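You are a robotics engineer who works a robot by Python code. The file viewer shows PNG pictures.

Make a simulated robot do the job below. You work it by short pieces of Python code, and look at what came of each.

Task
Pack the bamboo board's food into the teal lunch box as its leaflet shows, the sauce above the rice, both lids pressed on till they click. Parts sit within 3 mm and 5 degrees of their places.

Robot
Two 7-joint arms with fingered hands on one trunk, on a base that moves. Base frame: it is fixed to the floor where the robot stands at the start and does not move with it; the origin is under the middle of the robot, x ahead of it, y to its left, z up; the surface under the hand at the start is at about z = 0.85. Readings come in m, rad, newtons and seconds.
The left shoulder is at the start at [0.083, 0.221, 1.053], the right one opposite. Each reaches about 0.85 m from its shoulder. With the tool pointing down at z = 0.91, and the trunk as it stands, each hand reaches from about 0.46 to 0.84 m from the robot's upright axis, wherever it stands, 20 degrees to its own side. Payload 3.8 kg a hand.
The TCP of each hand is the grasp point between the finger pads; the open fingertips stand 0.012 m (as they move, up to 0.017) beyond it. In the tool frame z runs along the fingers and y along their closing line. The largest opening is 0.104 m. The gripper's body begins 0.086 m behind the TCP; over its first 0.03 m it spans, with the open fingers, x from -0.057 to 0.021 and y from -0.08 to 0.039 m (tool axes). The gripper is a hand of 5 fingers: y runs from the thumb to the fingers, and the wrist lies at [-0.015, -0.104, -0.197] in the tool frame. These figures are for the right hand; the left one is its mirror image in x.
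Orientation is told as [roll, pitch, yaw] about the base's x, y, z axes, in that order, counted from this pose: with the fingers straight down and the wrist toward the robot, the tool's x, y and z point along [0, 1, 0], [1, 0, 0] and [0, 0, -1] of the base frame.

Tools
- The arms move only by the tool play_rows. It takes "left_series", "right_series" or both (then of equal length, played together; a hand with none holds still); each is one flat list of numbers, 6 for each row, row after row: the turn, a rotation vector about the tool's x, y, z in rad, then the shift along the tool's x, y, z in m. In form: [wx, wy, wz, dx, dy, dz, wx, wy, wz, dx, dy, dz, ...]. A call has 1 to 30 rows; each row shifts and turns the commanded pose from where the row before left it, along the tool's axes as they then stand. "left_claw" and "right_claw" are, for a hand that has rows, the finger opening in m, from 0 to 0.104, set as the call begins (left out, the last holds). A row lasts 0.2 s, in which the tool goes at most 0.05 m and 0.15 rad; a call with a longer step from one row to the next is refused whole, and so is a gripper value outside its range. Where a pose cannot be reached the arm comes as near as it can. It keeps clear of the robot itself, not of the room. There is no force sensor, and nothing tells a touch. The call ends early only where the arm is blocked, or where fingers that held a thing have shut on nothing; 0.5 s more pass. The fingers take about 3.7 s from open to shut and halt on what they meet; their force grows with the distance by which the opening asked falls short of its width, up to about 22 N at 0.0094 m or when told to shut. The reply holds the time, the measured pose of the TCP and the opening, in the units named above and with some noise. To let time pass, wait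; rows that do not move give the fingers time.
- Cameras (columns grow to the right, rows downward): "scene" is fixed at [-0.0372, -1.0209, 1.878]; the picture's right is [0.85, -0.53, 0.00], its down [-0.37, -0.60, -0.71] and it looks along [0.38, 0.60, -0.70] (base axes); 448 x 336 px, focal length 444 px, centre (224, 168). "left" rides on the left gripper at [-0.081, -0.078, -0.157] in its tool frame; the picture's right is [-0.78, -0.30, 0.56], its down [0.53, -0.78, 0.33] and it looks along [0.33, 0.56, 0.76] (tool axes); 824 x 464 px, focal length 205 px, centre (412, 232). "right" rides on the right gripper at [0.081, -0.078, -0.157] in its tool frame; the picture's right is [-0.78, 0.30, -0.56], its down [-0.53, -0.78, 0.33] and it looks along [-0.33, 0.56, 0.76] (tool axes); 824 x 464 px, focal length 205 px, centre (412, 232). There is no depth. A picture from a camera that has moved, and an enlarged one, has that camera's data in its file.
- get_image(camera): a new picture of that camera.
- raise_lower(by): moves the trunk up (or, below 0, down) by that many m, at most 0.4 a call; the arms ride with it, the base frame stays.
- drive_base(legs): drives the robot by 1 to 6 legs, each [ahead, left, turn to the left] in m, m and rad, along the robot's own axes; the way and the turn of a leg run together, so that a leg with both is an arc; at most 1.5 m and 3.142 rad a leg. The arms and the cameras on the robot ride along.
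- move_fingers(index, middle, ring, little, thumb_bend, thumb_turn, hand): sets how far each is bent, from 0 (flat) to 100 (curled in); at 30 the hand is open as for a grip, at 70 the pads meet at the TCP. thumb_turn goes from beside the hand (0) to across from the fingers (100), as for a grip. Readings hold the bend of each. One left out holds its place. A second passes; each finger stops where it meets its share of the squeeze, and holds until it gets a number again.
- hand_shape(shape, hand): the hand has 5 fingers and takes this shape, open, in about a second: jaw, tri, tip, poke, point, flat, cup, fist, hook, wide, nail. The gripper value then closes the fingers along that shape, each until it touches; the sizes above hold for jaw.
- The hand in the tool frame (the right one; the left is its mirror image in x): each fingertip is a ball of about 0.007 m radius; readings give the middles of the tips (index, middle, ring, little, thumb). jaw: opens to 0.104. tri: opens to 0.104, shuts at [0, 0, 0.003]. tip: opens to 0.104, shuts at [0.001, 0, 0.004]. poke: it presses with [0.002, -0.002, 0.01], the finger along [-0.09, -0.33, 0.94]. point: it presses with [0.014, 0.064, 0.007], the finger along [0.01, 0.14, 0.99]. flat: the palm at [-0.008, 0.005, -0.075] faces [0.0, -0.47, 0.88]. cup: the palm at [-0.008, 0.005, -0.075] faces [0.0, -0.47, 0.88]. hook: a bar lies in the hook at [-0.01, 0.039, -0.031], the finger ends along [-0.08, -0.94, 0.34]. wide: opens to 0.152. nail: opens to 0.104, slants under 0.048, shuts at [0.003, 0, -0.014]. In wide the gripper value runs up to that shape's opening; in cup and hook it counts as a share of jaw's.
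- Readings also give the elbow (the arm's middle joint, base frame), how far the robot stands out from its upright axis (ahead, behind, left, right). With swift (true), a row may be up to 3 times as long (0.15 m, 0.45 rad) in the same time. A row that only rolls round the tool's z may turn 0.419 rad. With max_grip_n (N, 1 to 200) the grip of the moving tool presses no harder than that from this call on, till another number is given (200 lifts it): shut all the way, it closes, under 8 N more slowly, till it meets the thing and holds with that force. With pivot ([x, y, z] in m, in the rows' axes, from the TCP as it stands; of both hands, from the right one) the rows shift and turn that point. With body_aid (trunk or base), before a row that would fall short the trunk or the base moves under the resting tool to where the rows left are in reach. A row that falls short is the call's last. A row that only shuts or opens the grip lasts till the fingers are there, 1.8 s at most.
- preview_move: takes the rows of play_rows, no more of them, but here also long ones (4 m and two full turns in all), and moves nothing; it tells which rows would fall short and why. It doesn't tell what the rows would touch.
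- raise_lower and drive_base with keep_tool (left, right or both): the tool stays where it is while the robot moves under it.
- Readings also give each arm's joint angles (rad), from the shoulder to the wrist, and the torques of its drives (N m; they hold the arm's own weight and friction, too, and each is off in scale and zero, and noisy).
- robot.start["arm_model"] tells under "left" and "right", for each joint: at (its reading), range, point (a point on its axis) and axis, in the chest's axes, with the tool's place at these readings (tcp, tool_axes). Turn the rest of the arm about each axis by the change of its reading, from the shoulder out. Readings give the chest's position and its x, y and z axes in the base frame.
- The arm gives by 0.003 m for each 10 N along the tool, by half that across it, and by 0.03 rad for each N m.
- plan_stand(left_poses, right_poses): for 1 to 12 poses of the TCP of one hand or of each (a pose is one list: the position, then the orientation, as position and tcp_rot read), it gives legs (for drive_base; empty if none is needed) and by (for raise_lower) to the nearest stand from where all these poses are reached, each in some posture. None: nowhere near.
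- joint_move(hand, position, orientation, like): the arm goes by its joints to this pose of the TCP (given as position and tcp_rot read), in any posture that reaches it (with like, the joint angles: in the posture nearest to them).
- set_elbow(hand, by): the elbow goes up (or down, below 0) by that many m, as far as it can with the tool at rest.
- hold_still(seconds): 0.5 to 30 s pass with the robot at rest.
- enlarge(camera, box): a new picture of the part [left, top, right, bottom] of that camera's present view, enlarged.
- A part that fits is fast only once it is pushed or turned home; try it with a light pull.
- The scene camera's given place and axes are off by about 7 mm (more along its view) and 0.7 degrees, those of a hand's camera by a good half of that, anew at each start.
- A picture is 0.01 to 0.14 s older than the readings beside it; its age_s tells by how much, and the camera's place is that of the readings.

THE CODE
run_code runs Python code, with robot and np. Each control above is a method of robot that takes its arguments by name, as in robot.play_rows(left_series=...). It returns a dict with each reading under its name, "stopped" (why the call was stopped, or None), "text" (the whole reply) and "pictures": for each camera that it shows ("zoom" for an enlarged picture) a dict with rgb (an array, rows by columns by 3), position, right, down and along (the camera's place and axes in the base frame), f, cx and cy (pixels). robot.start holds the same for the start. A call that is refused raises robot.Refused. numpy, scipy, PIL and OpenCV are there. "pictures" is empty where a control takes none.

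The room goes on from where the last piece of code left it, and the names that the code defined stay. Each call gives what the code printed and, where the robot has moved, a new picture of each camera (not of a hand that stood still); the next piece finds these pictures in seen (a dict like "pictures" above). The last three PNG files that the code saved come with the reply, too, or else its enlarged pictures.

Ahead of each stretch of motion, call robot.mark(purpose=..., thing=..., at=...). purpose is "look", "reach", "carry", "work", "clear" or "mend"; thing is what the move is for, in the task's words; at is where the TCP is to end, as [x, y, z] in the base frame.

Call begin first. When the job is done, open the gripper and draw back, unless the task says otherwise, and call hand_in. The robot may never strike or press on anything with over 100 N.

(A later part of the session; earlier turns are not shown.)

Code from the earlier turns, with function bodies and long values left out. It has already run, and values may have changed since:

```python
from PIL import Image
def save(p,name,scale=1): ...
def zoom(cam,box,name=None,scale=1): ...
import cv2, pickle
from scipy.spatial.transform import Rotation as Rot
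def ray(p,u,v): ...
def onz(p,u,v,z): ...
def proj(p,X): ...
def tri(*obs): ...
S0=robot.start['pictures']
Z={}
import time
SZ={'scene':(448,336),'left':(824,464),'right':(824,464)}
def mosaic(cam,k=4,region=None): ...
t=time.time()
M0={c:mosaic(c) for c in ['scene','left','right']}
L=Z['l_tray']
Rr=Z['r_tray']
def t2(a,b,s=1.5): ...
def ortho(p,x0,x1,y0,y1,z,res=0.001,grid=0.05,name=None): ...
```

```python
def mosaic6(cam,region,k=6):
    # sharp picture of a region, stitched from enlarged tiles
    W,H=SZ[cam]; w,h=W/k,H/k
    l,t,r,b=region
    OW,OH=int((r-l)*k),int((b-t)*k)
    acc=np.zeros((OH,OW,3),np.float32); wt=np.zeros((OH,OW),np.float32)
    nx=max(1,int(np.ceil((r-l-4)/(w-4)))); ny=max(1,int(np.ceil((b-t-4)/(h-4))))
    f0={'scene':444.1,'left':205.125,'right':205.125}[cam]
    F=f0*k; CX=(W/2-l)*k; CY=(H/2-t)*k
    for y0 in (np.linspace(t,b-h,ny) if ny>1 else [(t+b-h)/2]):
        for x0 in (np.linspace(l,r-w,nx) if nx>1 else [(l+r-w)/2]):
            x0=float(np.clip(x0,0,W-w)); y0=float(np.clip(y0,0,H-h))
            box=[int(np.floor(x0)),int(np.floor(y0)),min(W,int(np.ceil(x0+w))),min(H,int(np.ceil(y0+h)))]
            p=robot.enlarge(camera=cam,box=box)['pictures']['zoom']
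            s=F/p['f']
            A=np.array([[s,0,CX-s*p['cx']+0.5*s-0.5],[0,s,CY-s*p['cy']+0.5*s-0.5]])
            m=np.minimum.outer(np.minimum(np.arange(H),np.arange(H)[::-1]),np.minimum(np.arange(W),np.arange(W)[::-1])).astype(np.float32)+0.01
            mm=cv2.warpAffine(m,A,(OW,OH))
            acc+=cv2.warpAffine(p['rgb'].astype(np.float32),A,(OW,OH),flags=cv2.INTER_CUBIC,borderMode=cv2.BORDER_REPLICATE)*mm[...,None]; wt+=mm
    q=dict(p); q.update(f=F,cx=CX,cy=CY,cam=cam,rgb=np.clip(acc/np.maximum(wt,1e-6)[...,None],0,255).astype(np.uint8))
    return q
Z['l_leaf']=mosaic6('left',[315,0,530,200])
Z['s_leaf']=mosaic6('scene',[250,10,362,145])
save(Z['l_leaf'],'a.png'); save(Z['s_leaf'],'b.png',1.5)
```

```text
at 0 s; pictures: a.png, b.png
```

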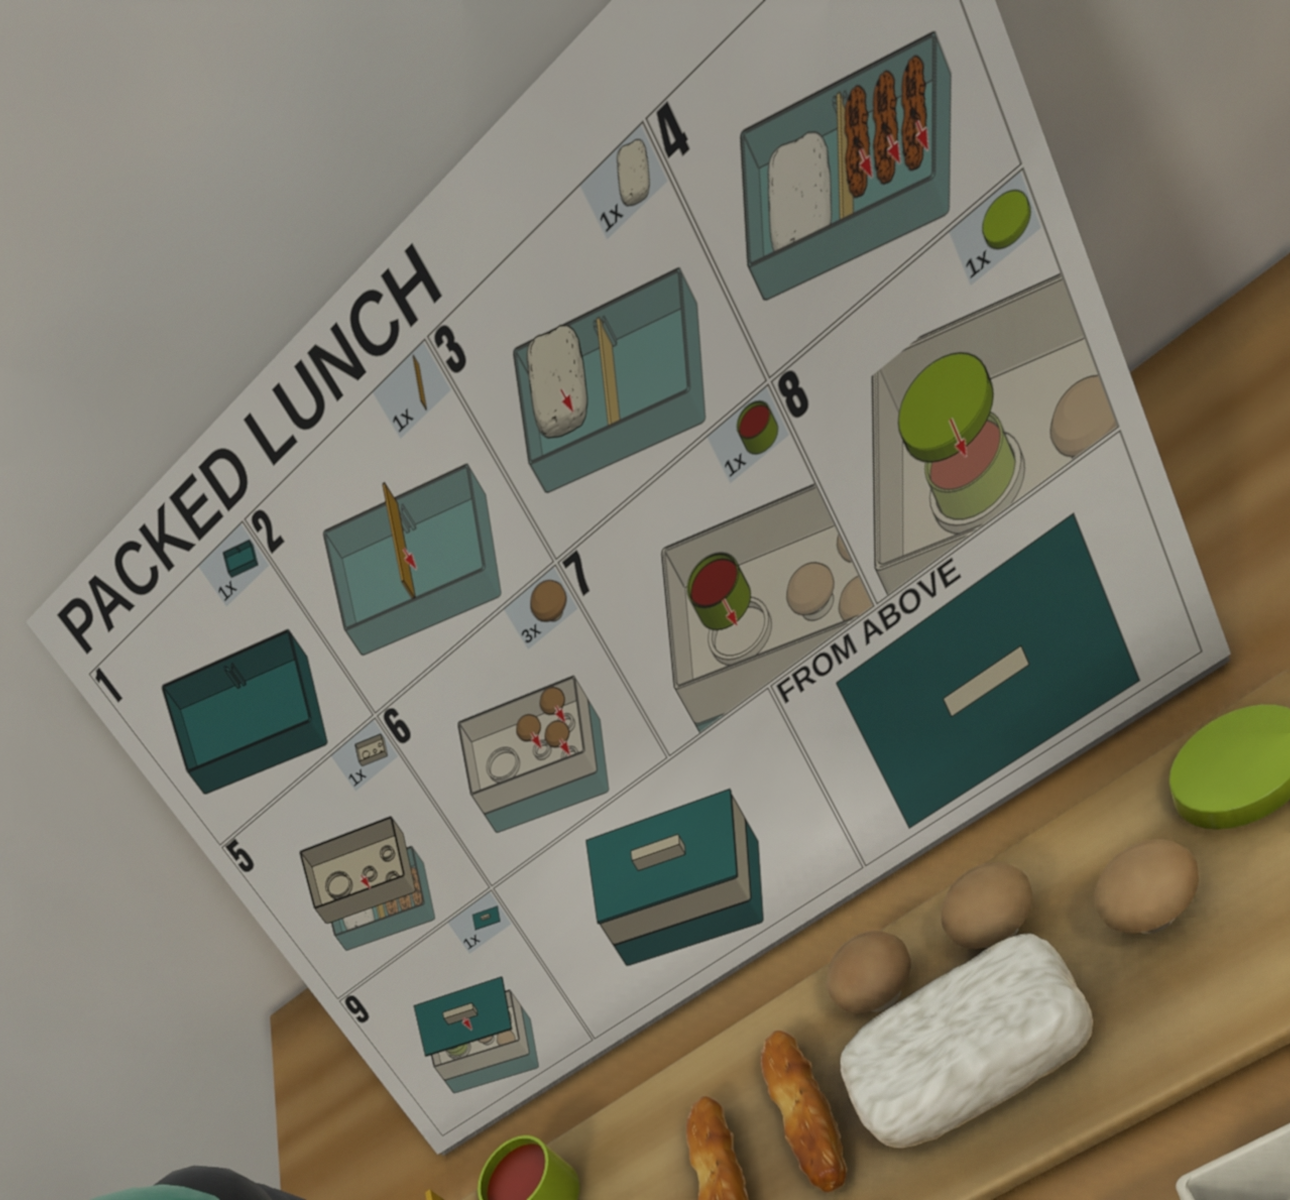

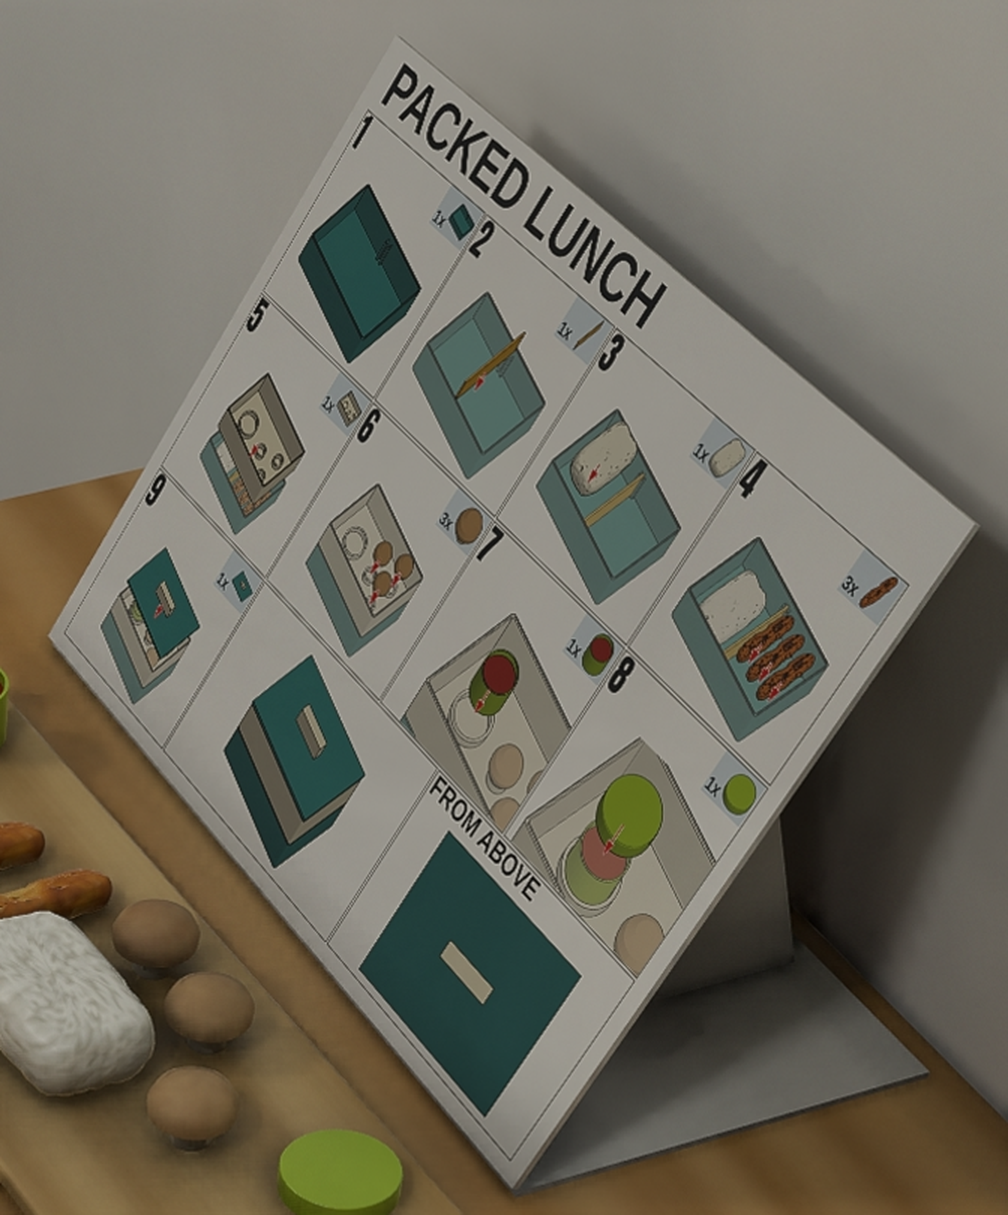

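```python
Ll=Z['l_leaf'];Sl=Z['s_leaf']
prs={'TL':((27,620),(394,39)),'BL':((441,1151),(48,637)),'BR':((1230,654),(513,1189)),'g1':((90,673),(368,111)),'g2':((444,1136),(65,633)),'g3':((1202,651),(510,1161)),'g4':((1022,168),(770,785)),'g5':((646,119),(753,451))}
LP={}
for n,(a,b) in prs.items():
    X,e=tri((Ll,*a),(Sl,b[0]/1.5,b[1]/1.5)); LP[n]=X; print(n,X,e)
ex=LP['BR']-LP['BL']; ey=LP['BL']-LP['TL']; print(np.linalg.norm(ex),np.linalg.norm(ey))
def planeview(p,O,ex,ey,u0,u1,v0,v1,res):
    us=np.arange(u0,u1,res);vs=np.arange(v0,v1,res)
    U,V=np.meshgrid(us,vs)
    P=O+U[...,None]*ex+V[...,None]*ey
    uv=proj(p,P.reshape(-1,3)).reshape(len(vs),len(us),2).astype(np.float32)
    return cv2.remap(np.ascontiguousarray(p['rgb']),uv[...,0]-0.5,uv[...,1]-0.5,cv2.INTER_CUBIC)
lex=ex/np.linalg.norm(ex); ley=ey-lex*(ey@lex); ley/=np.linalg.norm(ley)
im=planeview(Ll,LP['TL'],lex,ley,0,0.43,0,0.34,0.0003); Image.fromarray(im).save('a.png')
im34=planeview(Ll,LP['TL'],lex,ley,0.31,0.42,0.04,0.14,0.0001); Image.fromarray(np.clip(im34*1.5,0,255).astype(np.uint8)).save('b.png')
im=planeview(Ll,LP['TL'],lex,ley,0.0,0.11,0.13,0.24,0.0001); Image.fromarray(np.clip(im*1.5,0,255).astype(np.uint8)).save('c.png')
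```

```text
TL [1.0614 0.2275 1.1039] [0.0106, 0.0106]
BL [0.9282 0.2638 0.8231] [0.0065, 0.0065]
BR [ 0.8472 -0.1703  0.8345] [0.0032, 0.0032]
g1 [1.0484 0.223  1.0757] [0.0099, 0.0099]
g2 [0.9326 0.257  0.8272] [0.0061, 0.0061]
g3 [ 0.8516 -0.1619  0.8412] [0.0035, 0.0035]
g4 [ 0.9378 -0.1761  0.9997] [0.0046, 0.0046]
g5 [ 0.9953 -0.0824  1.078 ] [0.0066, 0.0066]
0.4417707323823715 0.3128724251024721
at 0 s; pictures: a.png, b.png, c.png
```

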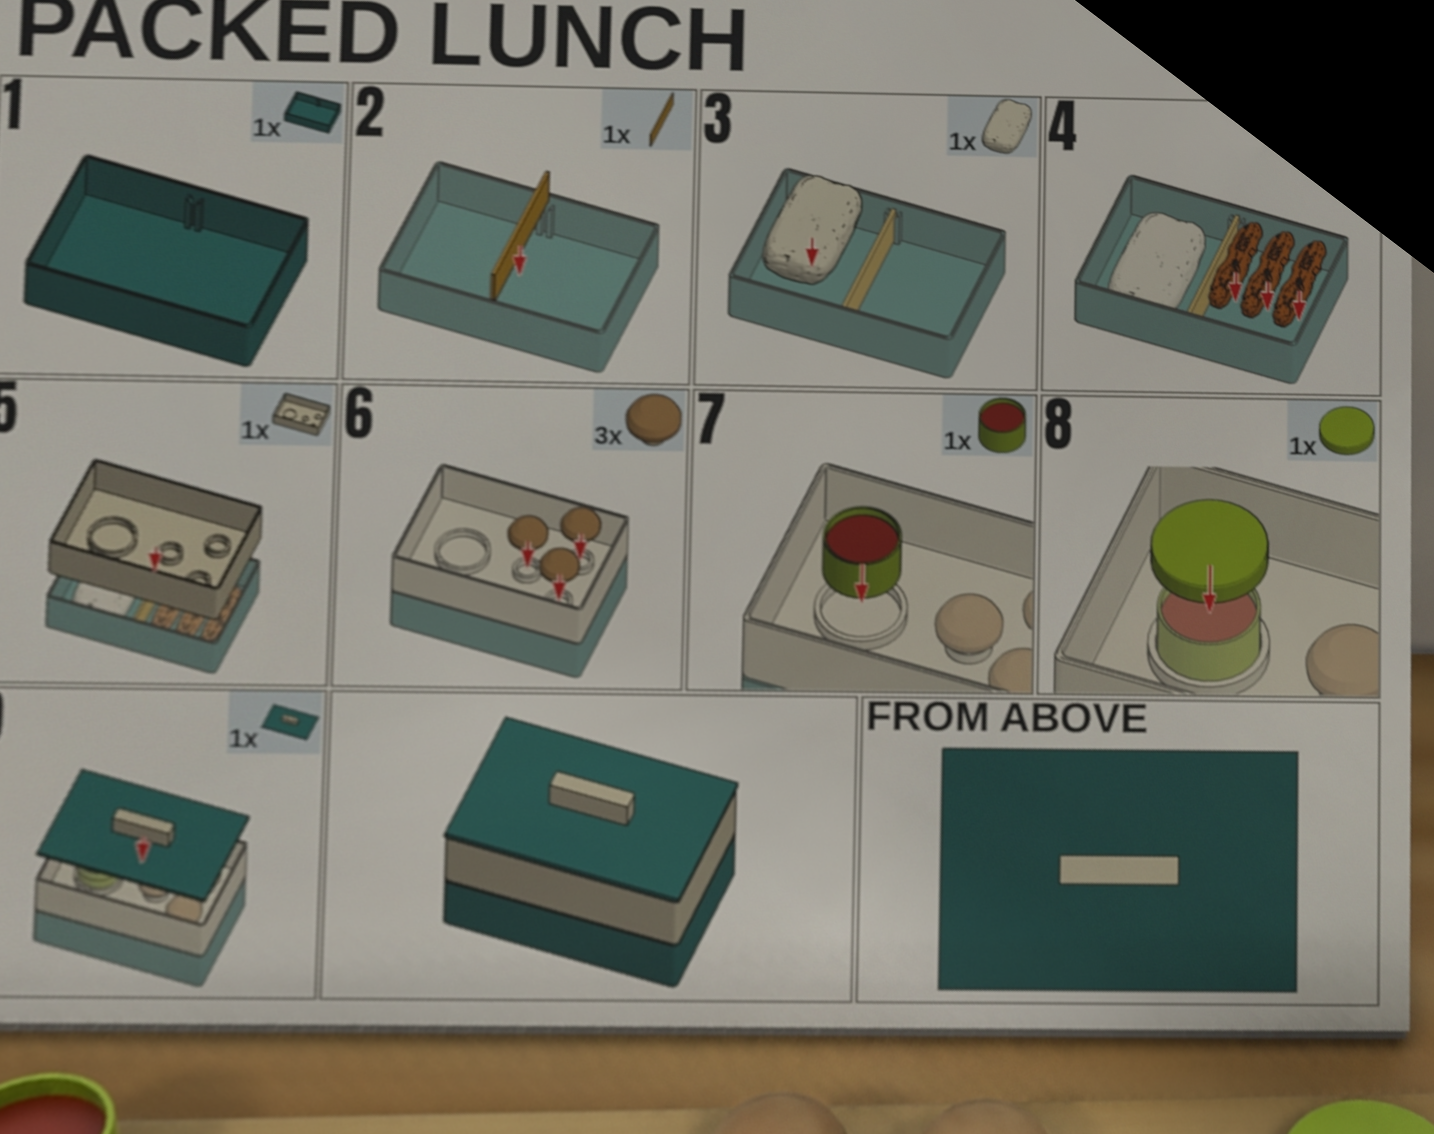

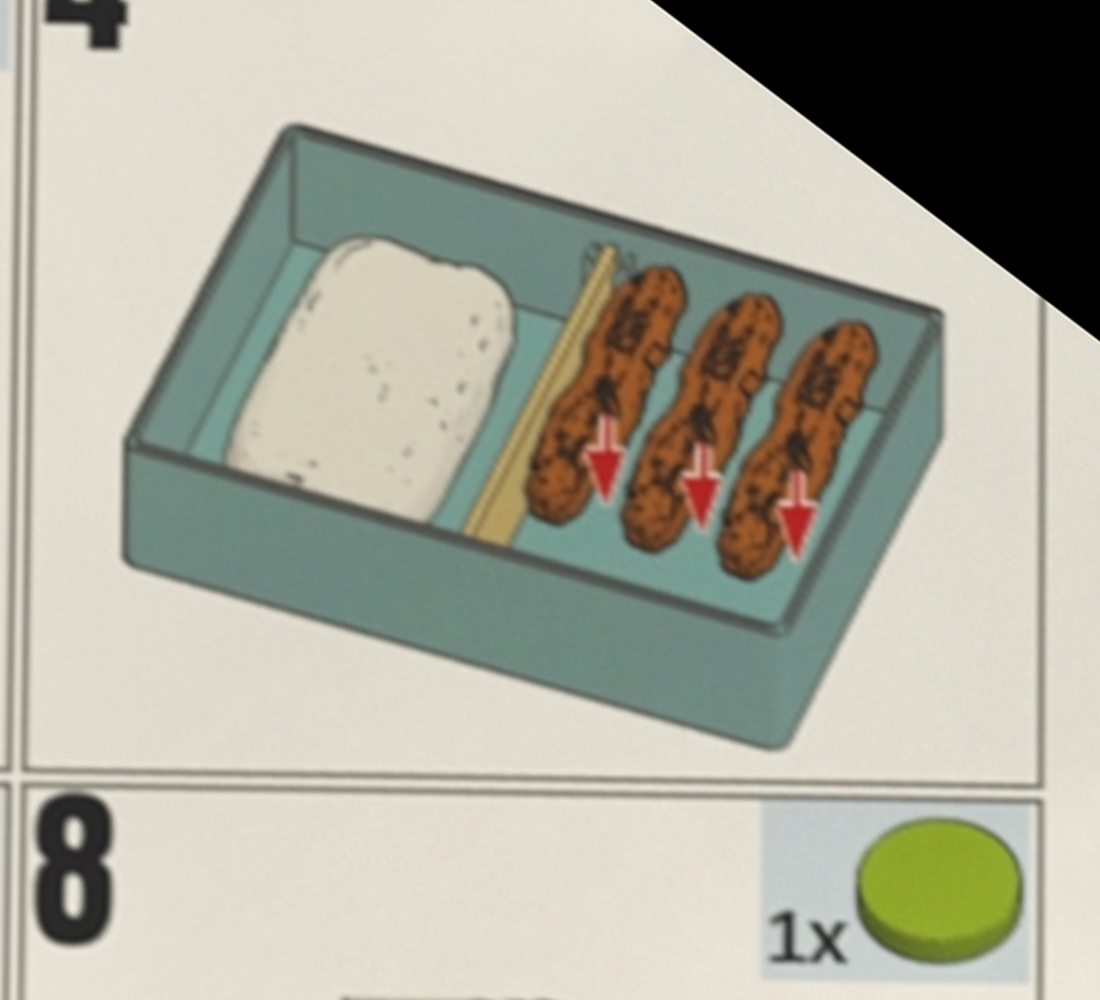

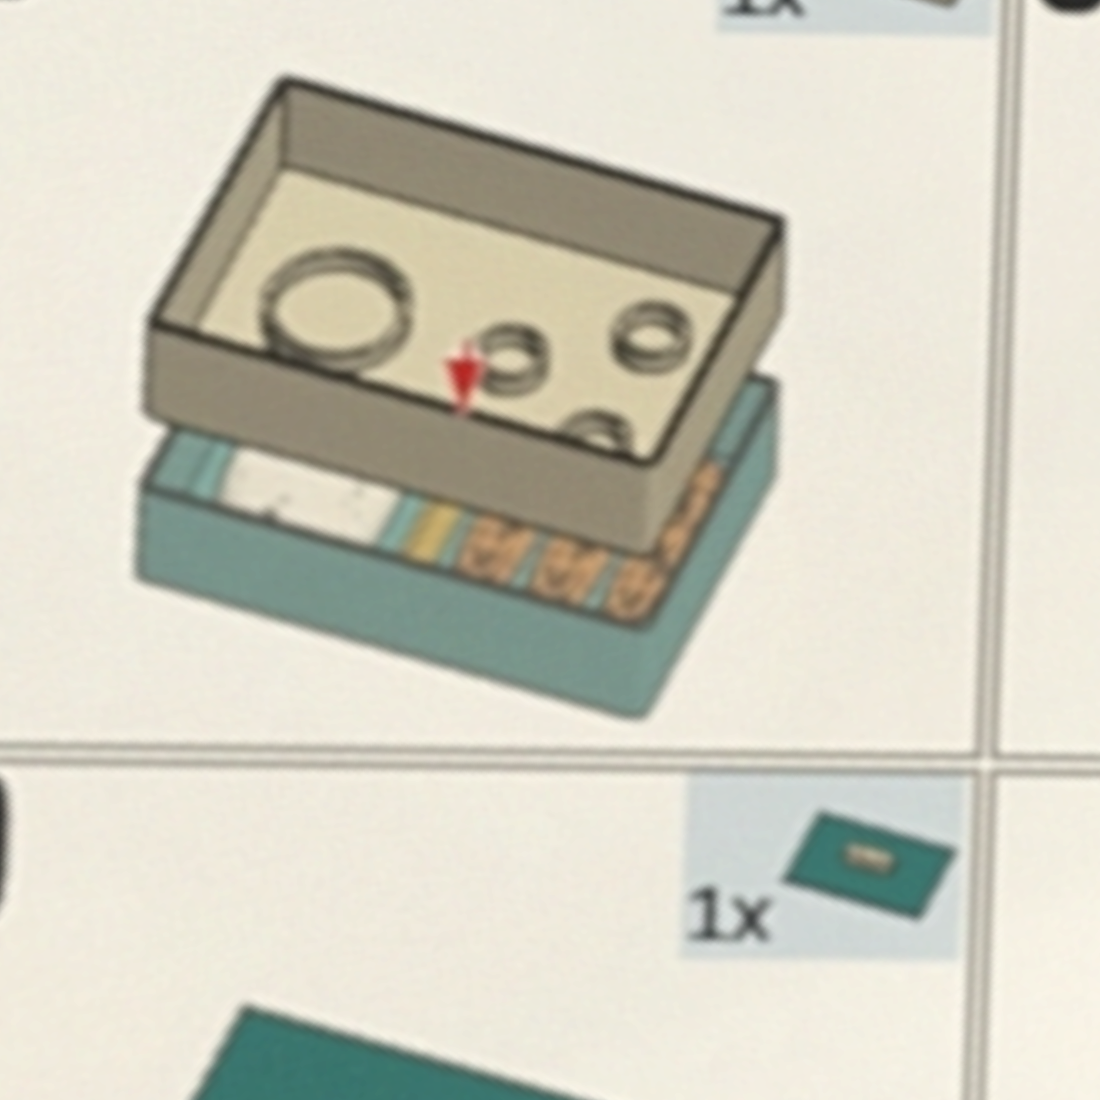

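```python
for i in range(4):
    r=robot.get_image(camera='right')
    p=r['pictures']['right']
    print([k for k in r.keys()] if i==0 else '', r.get('right_position'),r.get('right_tcp_rot'),p['position'],p['along'],p['right'])
print(r['text'])
R0=np.array([[0,1,0],[1,0,0],[0,0,-1.]]).T
def RM(rpy): return Rot.from_euler('xyz',rpy).as_matrix()@R0
def RPY(R): return Rot.from_matrix(R@R0.T).as_euler('xyz')
d=np.radians
poses=[[0.78,0.26,0.88,0,0,d(80)],[0.43,-0.58,0.87,0,0,d(80)],[0.75,0.0,0.87,0,0,d(-5)],[0.82,0.2,0.87,0,0,d(20)],[0.6,0.28,0.86,0,0,d(-15)],[0.43,-0.58,0.96,0,0,d(-10)]]
r=robot.plan_stand(right_poses=poses); print(r['text'])
poses[1][5]=d(-100)
r=robot.plan_stand(right_poses=poses); print(r['text'])
Z['r_hand']=mosaic6('right',[350,180,560,380]); save(Z['r_hand'],'a.png')
```

```text
['stopped', 'text', 'taken', 'pictures'] None None [ 0.2916 -0.2589  1.2504] [ 0.5552 -0.3351 -0.7612] [ 0.2959 -0.7758  0.5573]
 None None [ 0.2916 -0.2589  1.2504] [ 0.5552 -0.3351 -0.7612] [ 0.2959 -0.7758  0.5573]
 None None [ 0.2916 -0.2589  1.2504] [ 0.5552 -0.3351 -0.7612] [ 0.2959 -0.7758  0.5573]
 None None [ 0.2916 -0.2589  1.2504] [ 0.5552 -0.3351 -0.7612] [ 0.2959 -0.7758  0.5573]
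taken
legs: [[0.3, 0.0, 0.0], [0.0, 0.0, 0.262]]
by: 0.0
legs: [[0.225, 0.075, 0.0], [0.0, 0.0, 0.262]]
by: 0.0
at 0 s; pictures: scene, a.png
```

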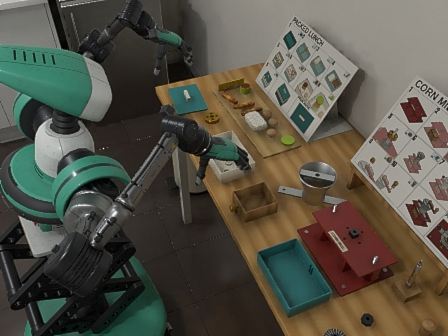

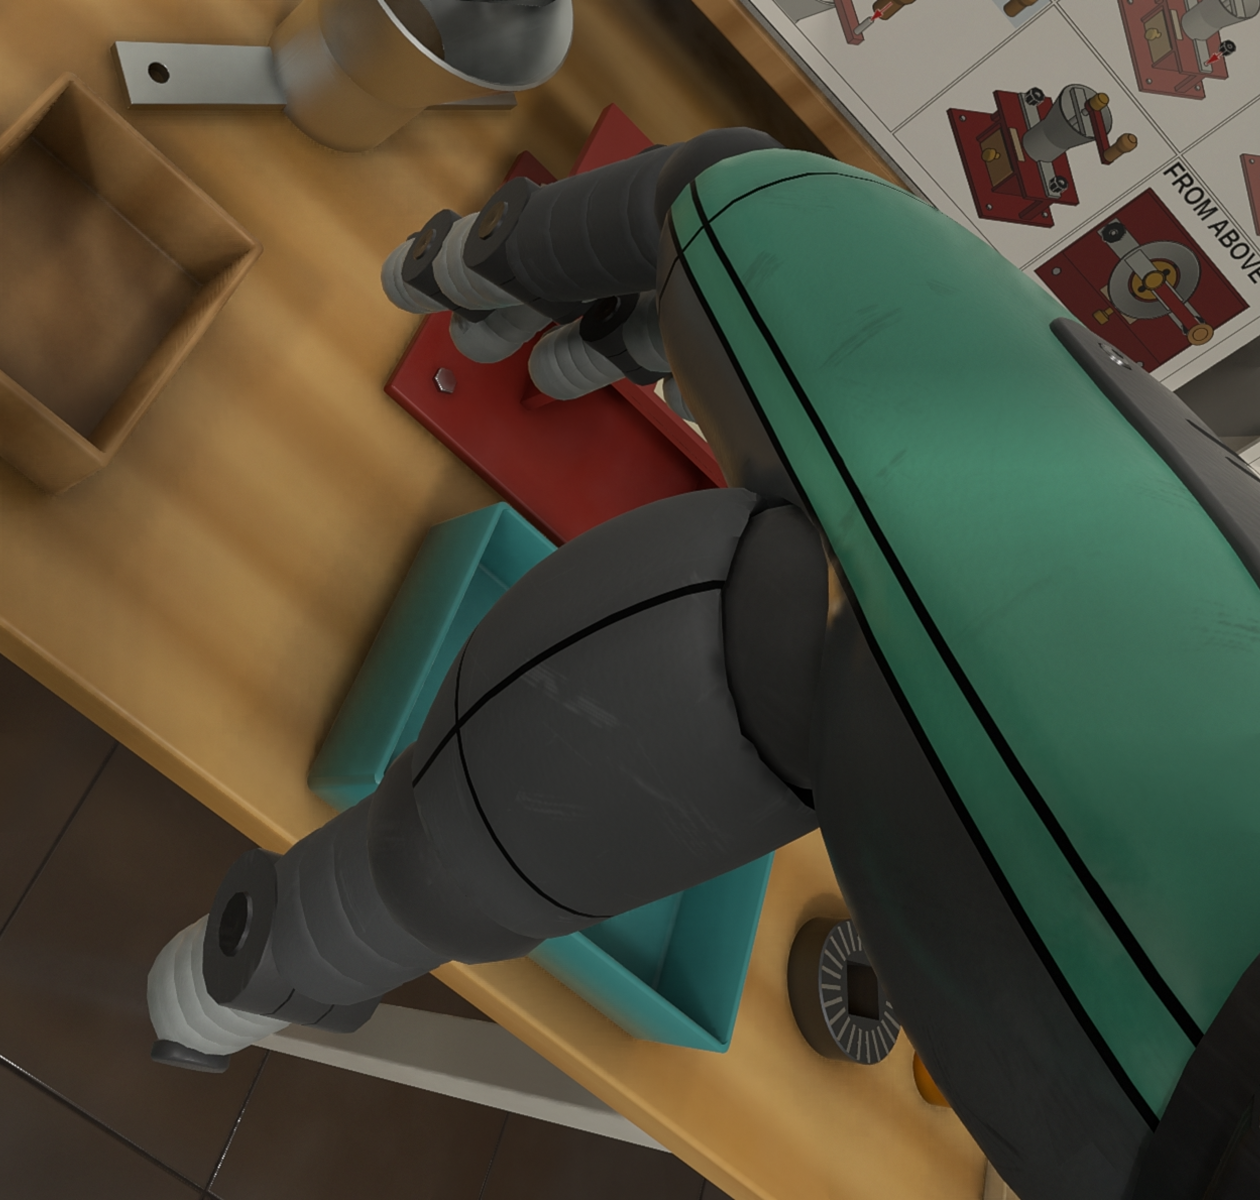

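```python
Z['s_box']=mosaic6('scene',[220,150,420,330]); save(Z['s_box'],'a.png')
Z['s_board']=mosaic6('scene',[150,65,310,190]); save(Z['s_board'],'b.png',1.5)
Z['l_board']=mosaic6('left',[370,110,580,310]); save(Z['l_board'],'c.png')
```

```text
at 0 s; pictures: a.png, b.png, c.png
```

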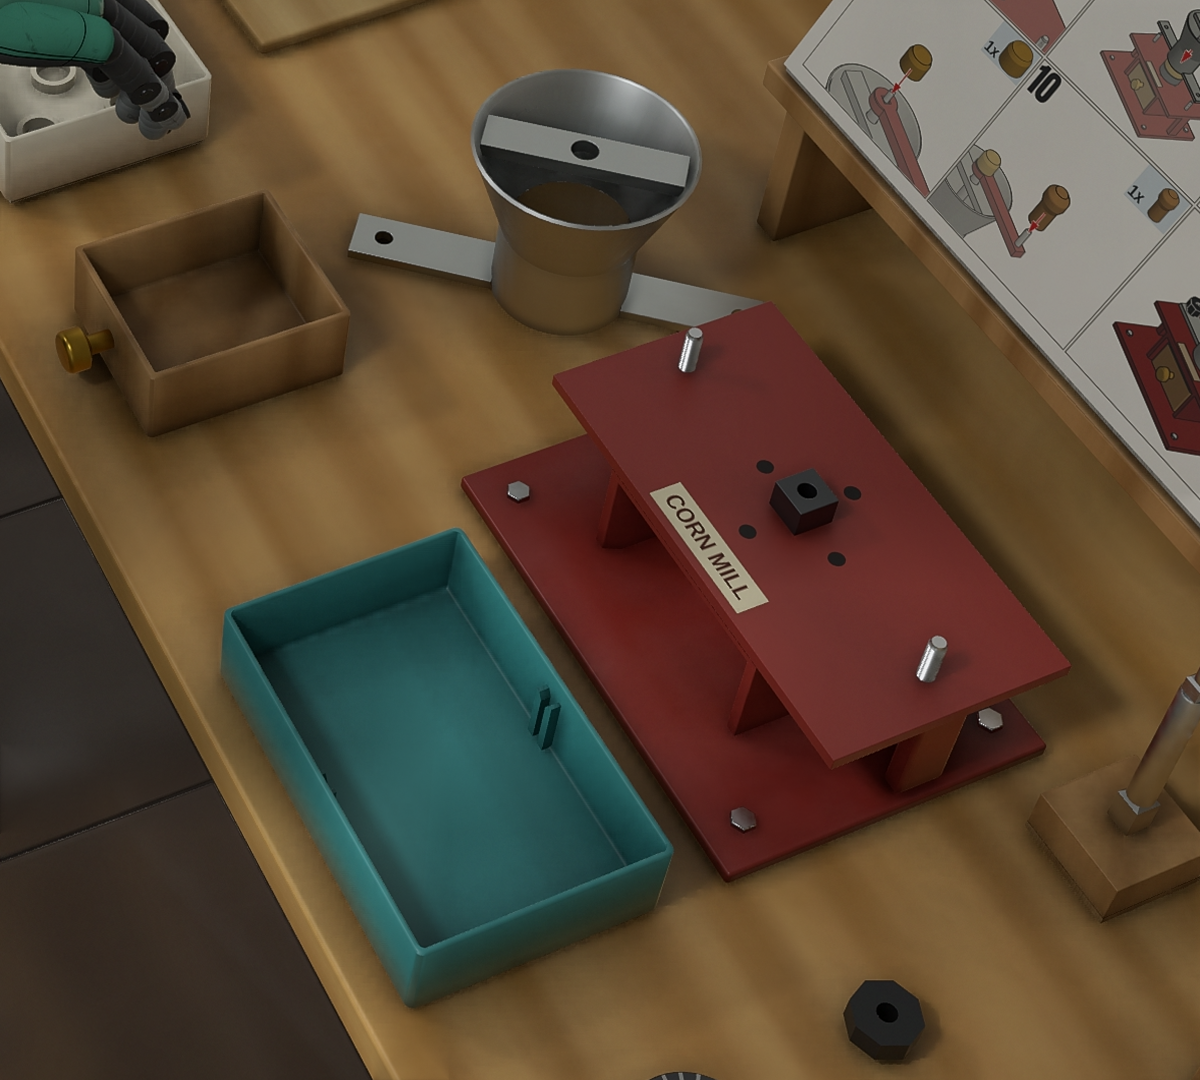

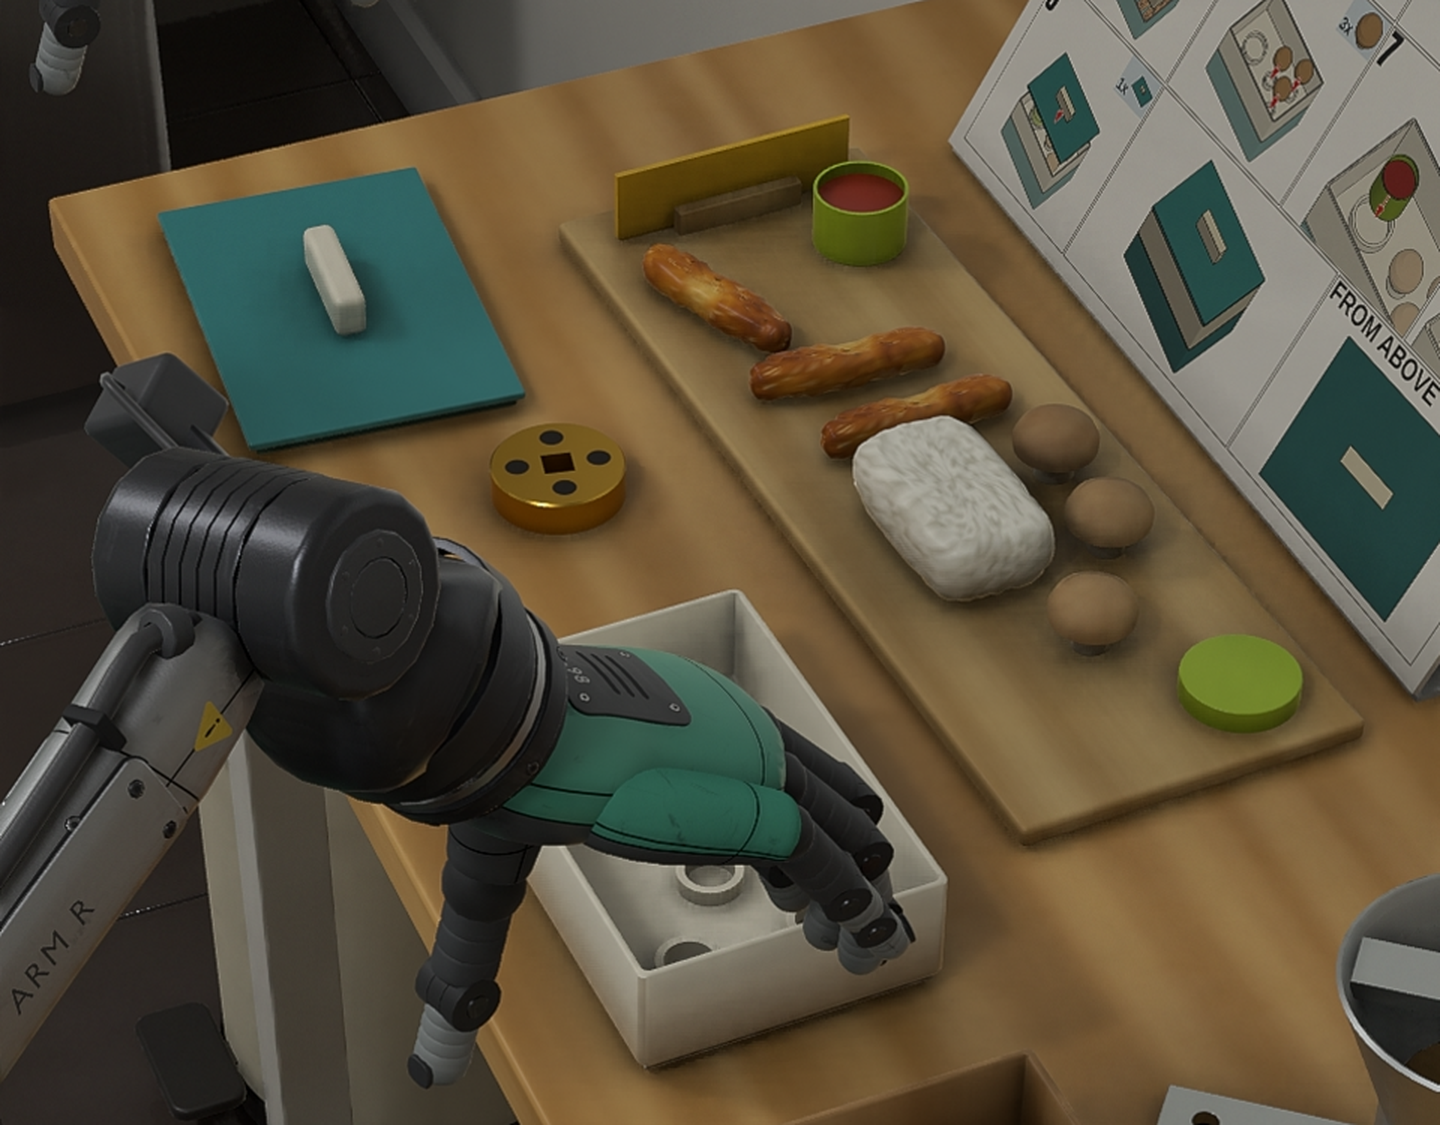

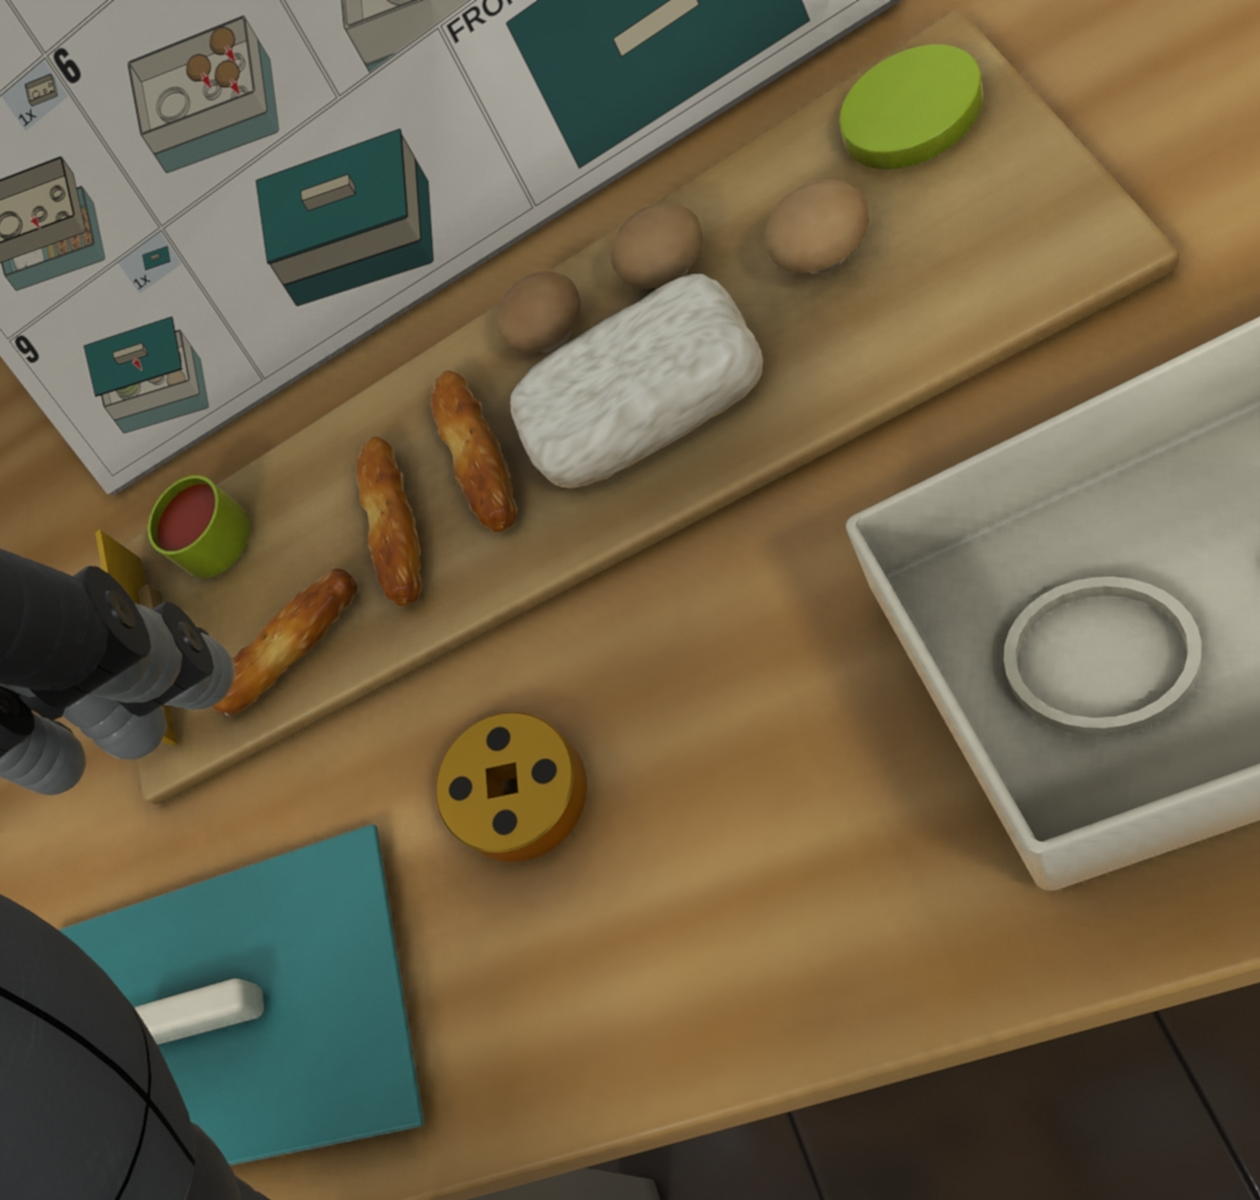

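```python
from scipy.optimize import least_squares
from scipy.sparse import lil_matrix
for k,p in Z.items(): p['cam']={'l':'left','r':'right','s':'scene'}[k[0]]
for k,p in M0.items(): p['cam']=k
CAL={'scene':np.zeros(6),'left':np.zeros(6),'right':np.zeros(6)}
VD={}
def vkey(p): return (p['cam'],)+tuple(np.round(p.get('pos0',p['position']),4))+tuple(np.round(p.get('al0',p['along']),4))
def Rc(p):
    M=np.stack([p['right'],p['down'],p['along']],1); U,_,Vt=np.linalg.svd(M); return U@Vt
def C(p,useview=True):
    if 'pos0' in p: return p
    R=Rc(p); c=CAL[p['cam']].copy()
    if useview: c=c+VD.get(vkey(p),0)
    q=dict(p); q['pos0']=p['position']; q['al0']=p['along']
    q['position']=p['position']+R@c[3:]; R2=R@Rot.from_rotvec(c[:3]).as_matrix()
    q['right'],q['down'],q['along']=R2.T
    return q
OBS={}  # point id -> {viewkey:(R,pos,xn,yn,sigma)}
def ob(name,p,u,v,s=1,sig=1.5):
    OBS.setdefault(name,{})[vkey(p)]=(Rc(p),np.array(p['position']),(u/s-p['cx'])/p['f'],(v/s-p['cy'])/p['f'],sig/s/p['f'])
PT={}
def BA(sv=(0.0006,0.0003),extra=None,verbose=True,iters=8):
    names=[n for n in OBS if len(OBS[n])>=2]
    views=sorted({k for n in names for k in OBS[n] if k[0]!='scene'})
    ci={'scene':0,'left':6,'right':12}; vi={k:18+6*i for i,k in enumerate(views)}; nc=18+6*len(views)
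    rows=[(i,k)+OBS[n][k] for i,n in enumerate(names) for k in OBS[n]]
    pi=np.array([r[0] for r in rows]); c0=np.array([ci[r[1][0]] for r in rows]); v0=np.array([vi.get(r[1],-1) for r in rows])
    Rs=np.array([r[2] for r in rows]); Ps=np.array([r[3] for r in rows]); xy=np.array([r[4:6] for r in rows]); sg=np.array([r[6] for r in rows])
    X0=[]
    for n in names:
        A=np.zeros((3,3));b=np.zeros(3)
        for R,P,x,y,s in OBS[n].values():
            d=R@[x,y,1];d/=np.linalg.norm(d);M=np.eye(3)-np.outer(d,d);A+=M;b+=M@P
        X0.append(np.linalg.solve(A+1e-9*np.eye(3),b))
    X=np.array(X0); th=np.zeros(nc)
    for c in ci: th[ci[c]:ci[c]+6]=CAL[c]
    pri=np.concatenate([[0.009]*3+[0.005,0.005,0.01]]+[[0.005]*3+[0.003]*3]*2+[[sv[0]]*3+[sv[1]]*3]*len(views))
    def f(cc,Xp):
        L=np.einsum('nji,nj->ni',Rs,Xp-Ps)-cc[:,3:]
        L=Rot.from_rotvec(-cc[:,:3]).apply(L)
        return (L[:,:2]/L[:,2:]-xy)/sg[:,None]
    import scipy.sparse as sp, scipy.sparse.linalg as spl
    N=len(rows); ar=np.arange(6)
    for it in range(iters):
        cc=th[c0[:,None]+ar]+np.where(v0[:,None]>=0,th[np.maximum(v0,0)[:,None]+ar],0); Xp=X[pi]
        r=f(cc,Xp); w=1/np.sqrt(1+(np.sum(r**2,1)/(9 if it>1 else 900)))
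        I=[];J=[];V=[]
        for j in range(6):
            c2=cc.copy();c2[:,j]+=1e-6; g=(f(c2,Xp)-r)/1e-6*w[:,None]
            for a in range(2):
                I+=[2*np.arange(N)+a,(2*np.arange(N)+a)[v0>=0]];J+=[c0+j,v0[v0>=0]+j];V+=[g[:,a],g[v0>=0,a]]
        for j in range(3):
            X2=Xp.copy();X2[:,j]+=1e-6; g=(f(cc,X2)-r)/1e-6*w[:,None]
            for a in range(2): I.append(2*np.arange(N)+a);J.append(nc+3*pi+j);V.append(g[:,a])
        I.append(2*N+np.arange(nc));J.append(np.arange(nc));V.append(1/pri)
        res=np.concatenate([(r*w[:,None]).ravel(),th/pri]); nr=2*N+nc
        ex=[]
        for a_,b_,s_ in SAMEZ:
            if a_ in names and b_ in names:
                ia,ib=names.index(a_),names.index(b_)
                I.append(np.array([nr,nr]));J.append(np.array([nc+3*ia+2,nc+3*ib+2]));V.append(np.array([1/s_,-1/s_]));ex.append((X[ia,2]-X[ib,2])/s_);nr+=1
        res=np.concatenate([res,ex])
        Jm=sp.csr_matrix((np.concatenate(V),(np.concatenate(I),np.concatenate(J))),shape=(nr,nc+3*len(names)))
        H=(Jm.T@Jm+1e-3*sp.eye(Jm.shape[1])).tocsc(); lu=spl.splu(H); dx=lu.solve(-Jm.T@res)
        th+=dx[:nc]; X+=dx[nc:].reshape(-1,3)
    E=np.zeros((H.shape[0],18));E[:18]=np.eye(18); sd=np.sqrt(np.diag(lu.solve(E)[:18]))
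    for c in ci: CAL[c]=th[ci[c]:ci[c]+6].copy()
    for k in vi: VD[k]=th[vi[k]:vi[k]+6].copy()
    for i,n in enumerate(names): PT[n]=X[i]
    e=np.linalg.norm(r,axis=1)
    if verbose:
        for c in ci: print(c,(CAL[c]*1000).round(1),'sd',(sd[ci[c]:ci[c]+6]*1000).round(1))
        print('obs',N,'views',len(views),'median',np.median(e).round(2),'view rms',(np.sqrt(np.mean(th[18:].reshape(-1,6)**2,0))*1000).round(2),'bad',[(names[pi[i]],rows[i][1][0],round(e[i],1)) for i in np.where(e>3)[0] if not names[pi[i]].startswith('#')])
SAMEZ=[]
sb,lb,rb,lt,rt,sx,rh=[Z[k] for k in ['s_board','l_board','r_board','l_tray','r_tray','s_box','r_hand']]
for n,a,b,c in [('g+y',(551,437),(460,788),(59,148)),('g+x',(598,457),(498,739),(161,196)),('g-y',(564,487),(544,771),(133,237)),('g-x',(517,467),(504,822),(26,189)),('glid',(1240,675),(911,99),(987,543))]:
    ob(n,sb,*a,1.5);ob(n,lb,*b);ob(n,rb,*c,1.5)
for n,a,b,c in [('tFL',(143,330),(581,42),(738,590)),('tFR',(759,32),(1024,431),(947,879)),('tNR',(1112,336),(783,616),(643,975)),('tNL',(313,628),(201,163),None),('ringS',(370,447),(553,287),None),('ring1',(579,359),(717,420),None),('ring2',(677,234),(870,464),None),('ring3',(798,363),(762,541),None)]:
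    sg=3 if n[0]=='t' else 1.5
    ob(n,lt,*a,1.5,sg);ob(n,rt,*b,1.5,sg)
    if c: ob(n,sb,*c,1.5,sg)
for n,a,b,sg in [('hole',(383,238),(158,72),1),('bolt1',(518,490),(445,379),1.5),('bFL',(459,528),(503,502),2.5),('bNR',(418,953),(727,1052),2.5),('redc',(461,480),(385,387),2),('dFL',(267,192),(70,73),2.5),('dFR',(350,313),(263,250),2.5),('dNR',(152,377),(104,465),2.5),('hs1',(359,213),(116,41),1.5),('hs2',(348,249),(132,103),1.5),('redT',(771,302),(611,103),2)]:
    ob(n,sx,*a,1,sg);ob(n,rh,*b,1,sg)
ob('lidFR',sb,525,393,1.5);ob('lidFR',lb,374,825);ob('lidNR',sb,251,444,1.5);ob('lidNR',lb,419,1122)
ob('divF',sb,848,116,1.5);ob('divF',lb,99,532)
for n,(a,b) in prs.items(): ob('leaf'+n,Ll,*a,1,2);ob('leaf'+n,Sl,*b,1.5,2)
SAMEZ+=[('tFL','tFR',0.0005),('tFL','tNL',0.0005),('tNR','tFR',0.0005),('bFL','bNR',0.0005),('ringS','ring2',0.001),('lidFR','lidNR',0.0003)]
BA()
for n in PT: print(n,PT[n])
```

```text
scene [10.  -4.8 -2.9 -2.4  3.9  1. ] sd [2.8 2.9 3.6 3.7 4.  8.5]
left [-0.   5.  -0.4  0.4  0.5  0.7] sd [3.5 3.2 3.2 2.6 2.3 2.4]
right [ 0.7 -1.4 -1.3  1.4 -1.8 -0.8] sd [3.5 3.3 2.9 2.2 2.3 2.2]
obs 78 views 2 median 0.3 view rms [0.01 0.05 0.01 0.01 0.01 0.01] bad []
g+y [0.624  0.1438 0.8607]
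g+x [0.6335 0.1214 0.8609]
g-y [0.6112 0.1117 0.8608]
g-x [0.6017 0.1344 0.8604]
glid [ 0.7703 -0.1331  0.8652]
tFL [ 0.6121 -0.0186  0.8969]
tFR [ 0.5872 -0.1959  0.897 ]
tNR [ 0.4702 -0.1797  0.897 ]
tNL [ 0.4942 -0.0024  0.8969]
ringS [ 0.5467 -0.0542  0.8624]
ring1 [ 0.5388 -0.1149  0.862 ]
ring2 [ 0.5591 -0.1586  0.8623]
ring3 [ 0.5074 -0.1513  0.8617]
hole [ 0.6232 -0.3063  0.8519]
bolt1 [ 0.5743 -0.4754  0.8565]
bFL [ 0.5161 -0.4972  0.8924]
bNR [ 0.3711 -0.654   0.8924]
redc [ 0.5583 -0.4529  0.8501]
dFL [ 0.5675 -0.2758  0.8904]
dFR [ 0.5513 -0.3667  0.8921]
dNR [ 0.4468 -0.349   0.892 ]
hs1 [ 0.6228 -0.2857  0.8527]
hs2 [ 0.602  -0.3036  0.8526]
redT [ 0.7159 -0.4819  0.9134]
lidFR [0.6351 0.1854 0.8528]
lidNR [0.5195 0.2153 0.8528]
divF [0.8388 0.2451 0.8886]
leafTL [1.0458 0.2259 1.1134]
leafBL [0.898  0.2487 0.853 ]
leafBR [ 0.8327 -0.1653  0.8506]
leafg1 [1.0314 0.2206 1.0864]
leafg2 [0.9029 0.2426 0.8564]
leafg3 [ 0.837  -0.1571  0.8573]
leafg4 [ 0.9243 -0.1707  1.0101]
leafg5 [ 0.9813 -0.0786  1.0869]
at 0 s; pictures: none, as the robot has not moved
```

```python
PL={}
def gray(im): 
    g=cv2.cvtColor(im,cv2.COLOR_RGB2GRAY).astype(np.float32); return g
def defplane(name,p,O,ex,ey,w,h,res=0.0005,n=60,half=14,mind=25,mask=None):
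    pc=C(p); im=planeview(pc,O,ex,ey,0,w,0,h,res); g=cv2.GaussianBlur(gray(im),(0,0),1.0)
    m=cv2.erode((im.max(2)>0).astype(np.uint8),np.ones((2*half+9,2*half+9),np.uint8),borderValue=0)
    if mask is not None: m=m*mask(im)
    pts=cv2.goodFeaturesToTrack(g,n,0.05,mind,mask=m,blockSize=7).reshape(-1,2).round().astype(int)
    PL[name]=dict(O=O,ex=ex,ey=ey,w=w,h=h,res=res,g=g,pts=pts,half=half)
    for i,(a,b) in enumerate(pts):
        uv=proj(pc,O+ex*a*res+ey*b*res)[0]; ob('#%s%d'%(name,i),p,*uv,1,p['f']/1200*0.8 if p['cam']!='scene' else p['f']/2664*0.8)
    return im
def matchplane(name,p,search=14,thr=0.88):
    P=PL[name]; pc=C(p); res=P['res']; h=P['half']; mg=search
    if ((P['O']+P['ex']*P['w']/2+P['ey']*P['h']/2-pc['position'])@pc['along'])<0.02: return 0
    im=planeview(pc,P['O'],P['ex'],P['ey'],-mg*res,P['w']+mg*res,-mg*res,P['h']+mg*res,res); g=cv2.GaussianBlur(gray(im),(0,0),1.0); out=[]
    for i,(a,b) in enumerate(P['pts']):
        T=P['g'][b-h:b+h+1,a-h:a+h+1]; W=g[b-h:b+h+1+2*mg,a-h:a+h+1+2*mg]
        if W.shape!=(2*h+1+2*mg,)*2 or (W[mg:-mg,mg:-mg]<0.5).any(): continue
        c=cv2.matchTemplate(W,T,cv2.TM_CCOEFF_NORMED); _,mx,_,(x,y)=cv2.minMaxLoc(c)
        if mx<thr or min(x,y)==0 or max(x,y)==2*mg: continue
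        gx=(c[y,x+1]-c[y,x-1])/2;gy=(c[y+1,x]-c[y-1,x])/2
        hxy=(c[y+1,x+1]+c[y-1,x-1]-c[y+1,x-1]-c[y-1,x+1])/4
        Hh=np.array([[c[y,x+1]+c[y,x-1]-2*mx,hxy],[hxy,c[y+1,x]+c[y-1,x]-2*mx]])
        if np.linalg.eigvalsh(Hh).max()>-0.002: continue
        dd=-np.linalg.solve(Hh,[gx,gy])
        if np.abs(dd).max()>1.2: continue
        X=P['O']+P['ex']*(a+x-mg+dd[0])*res+P['ey']*(b+y-mg+dd[1])*res
        if (X-pc['position'])@pc['along']<0.02: continue
        out.append((i,X,np.array([x+dd[0],y+dd[1]])))
    if len(out)<2: return 0
    med=np.median([o[2] for o in out],0); k=0
    for i,X,s in out:
        if np.linalg.norm(s-med)>8: continue
        ob('#%s%d'%(name,i),p,*proj(pc,X)[0],1,max(0.35,p['f']/1200*0.8) if p['cam']!='scene' else p['f']/2664*0.8); k+=1
    return k
def unit(v): return np.array(v)/np.linalg.norm(v)
lex=unit(PT['leafBR']-PT['leafBL']); ley=PT['leafBL']-PT['leafTL']; ley=unit(ley-lex*(ley@lex))
ims=[defplane('L',Ll,PT['leafTL'],lex,ley,0.42,0.30,n=90)]
print(matchplane('L',Sl),matchplane('L',M0['right']))
EX=np.array([0,-1.,0]);EY=np.array([-1.,0,0])
ims.append(defplane('G',lb,np.array([0.65,0.16,0.8607]),EX,EY,0.065,0.065,res=0.0003,n=8,half=16,mind=20,mask=lambda im:(np.hypot(*np.mgrid[:im.shape[0],:im.shape[1]]-108)<75).astype(np.uint8)))
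print(matchplane('G',sb),matchplane('G',M0['right']))
ims.append(defplane('C',sx,np.array([0.635,-0.53,0.9134]),EX,EY,0.1,0.065,res=0.0004,n=12,half=12,mind=14))
Z['r_corn']=mosaic6('right',[440,40,645,250]); Z['s_corn']=mosaic6('scene',[345,70,448,260])
W_=np.zeros((1260,1230+618,3),np.uint8); W_[:,:1230]=Z['r_corn']['rgb']; W_[:1140,1230:]=Z['s_corn']['rgb']; Image.fromarray(W_).save('a.png')
Image.fromarray(ims[2]).save('b.png')
```

```text
90 19
4 4
at 0 s; pictures: a.png, b.png
```

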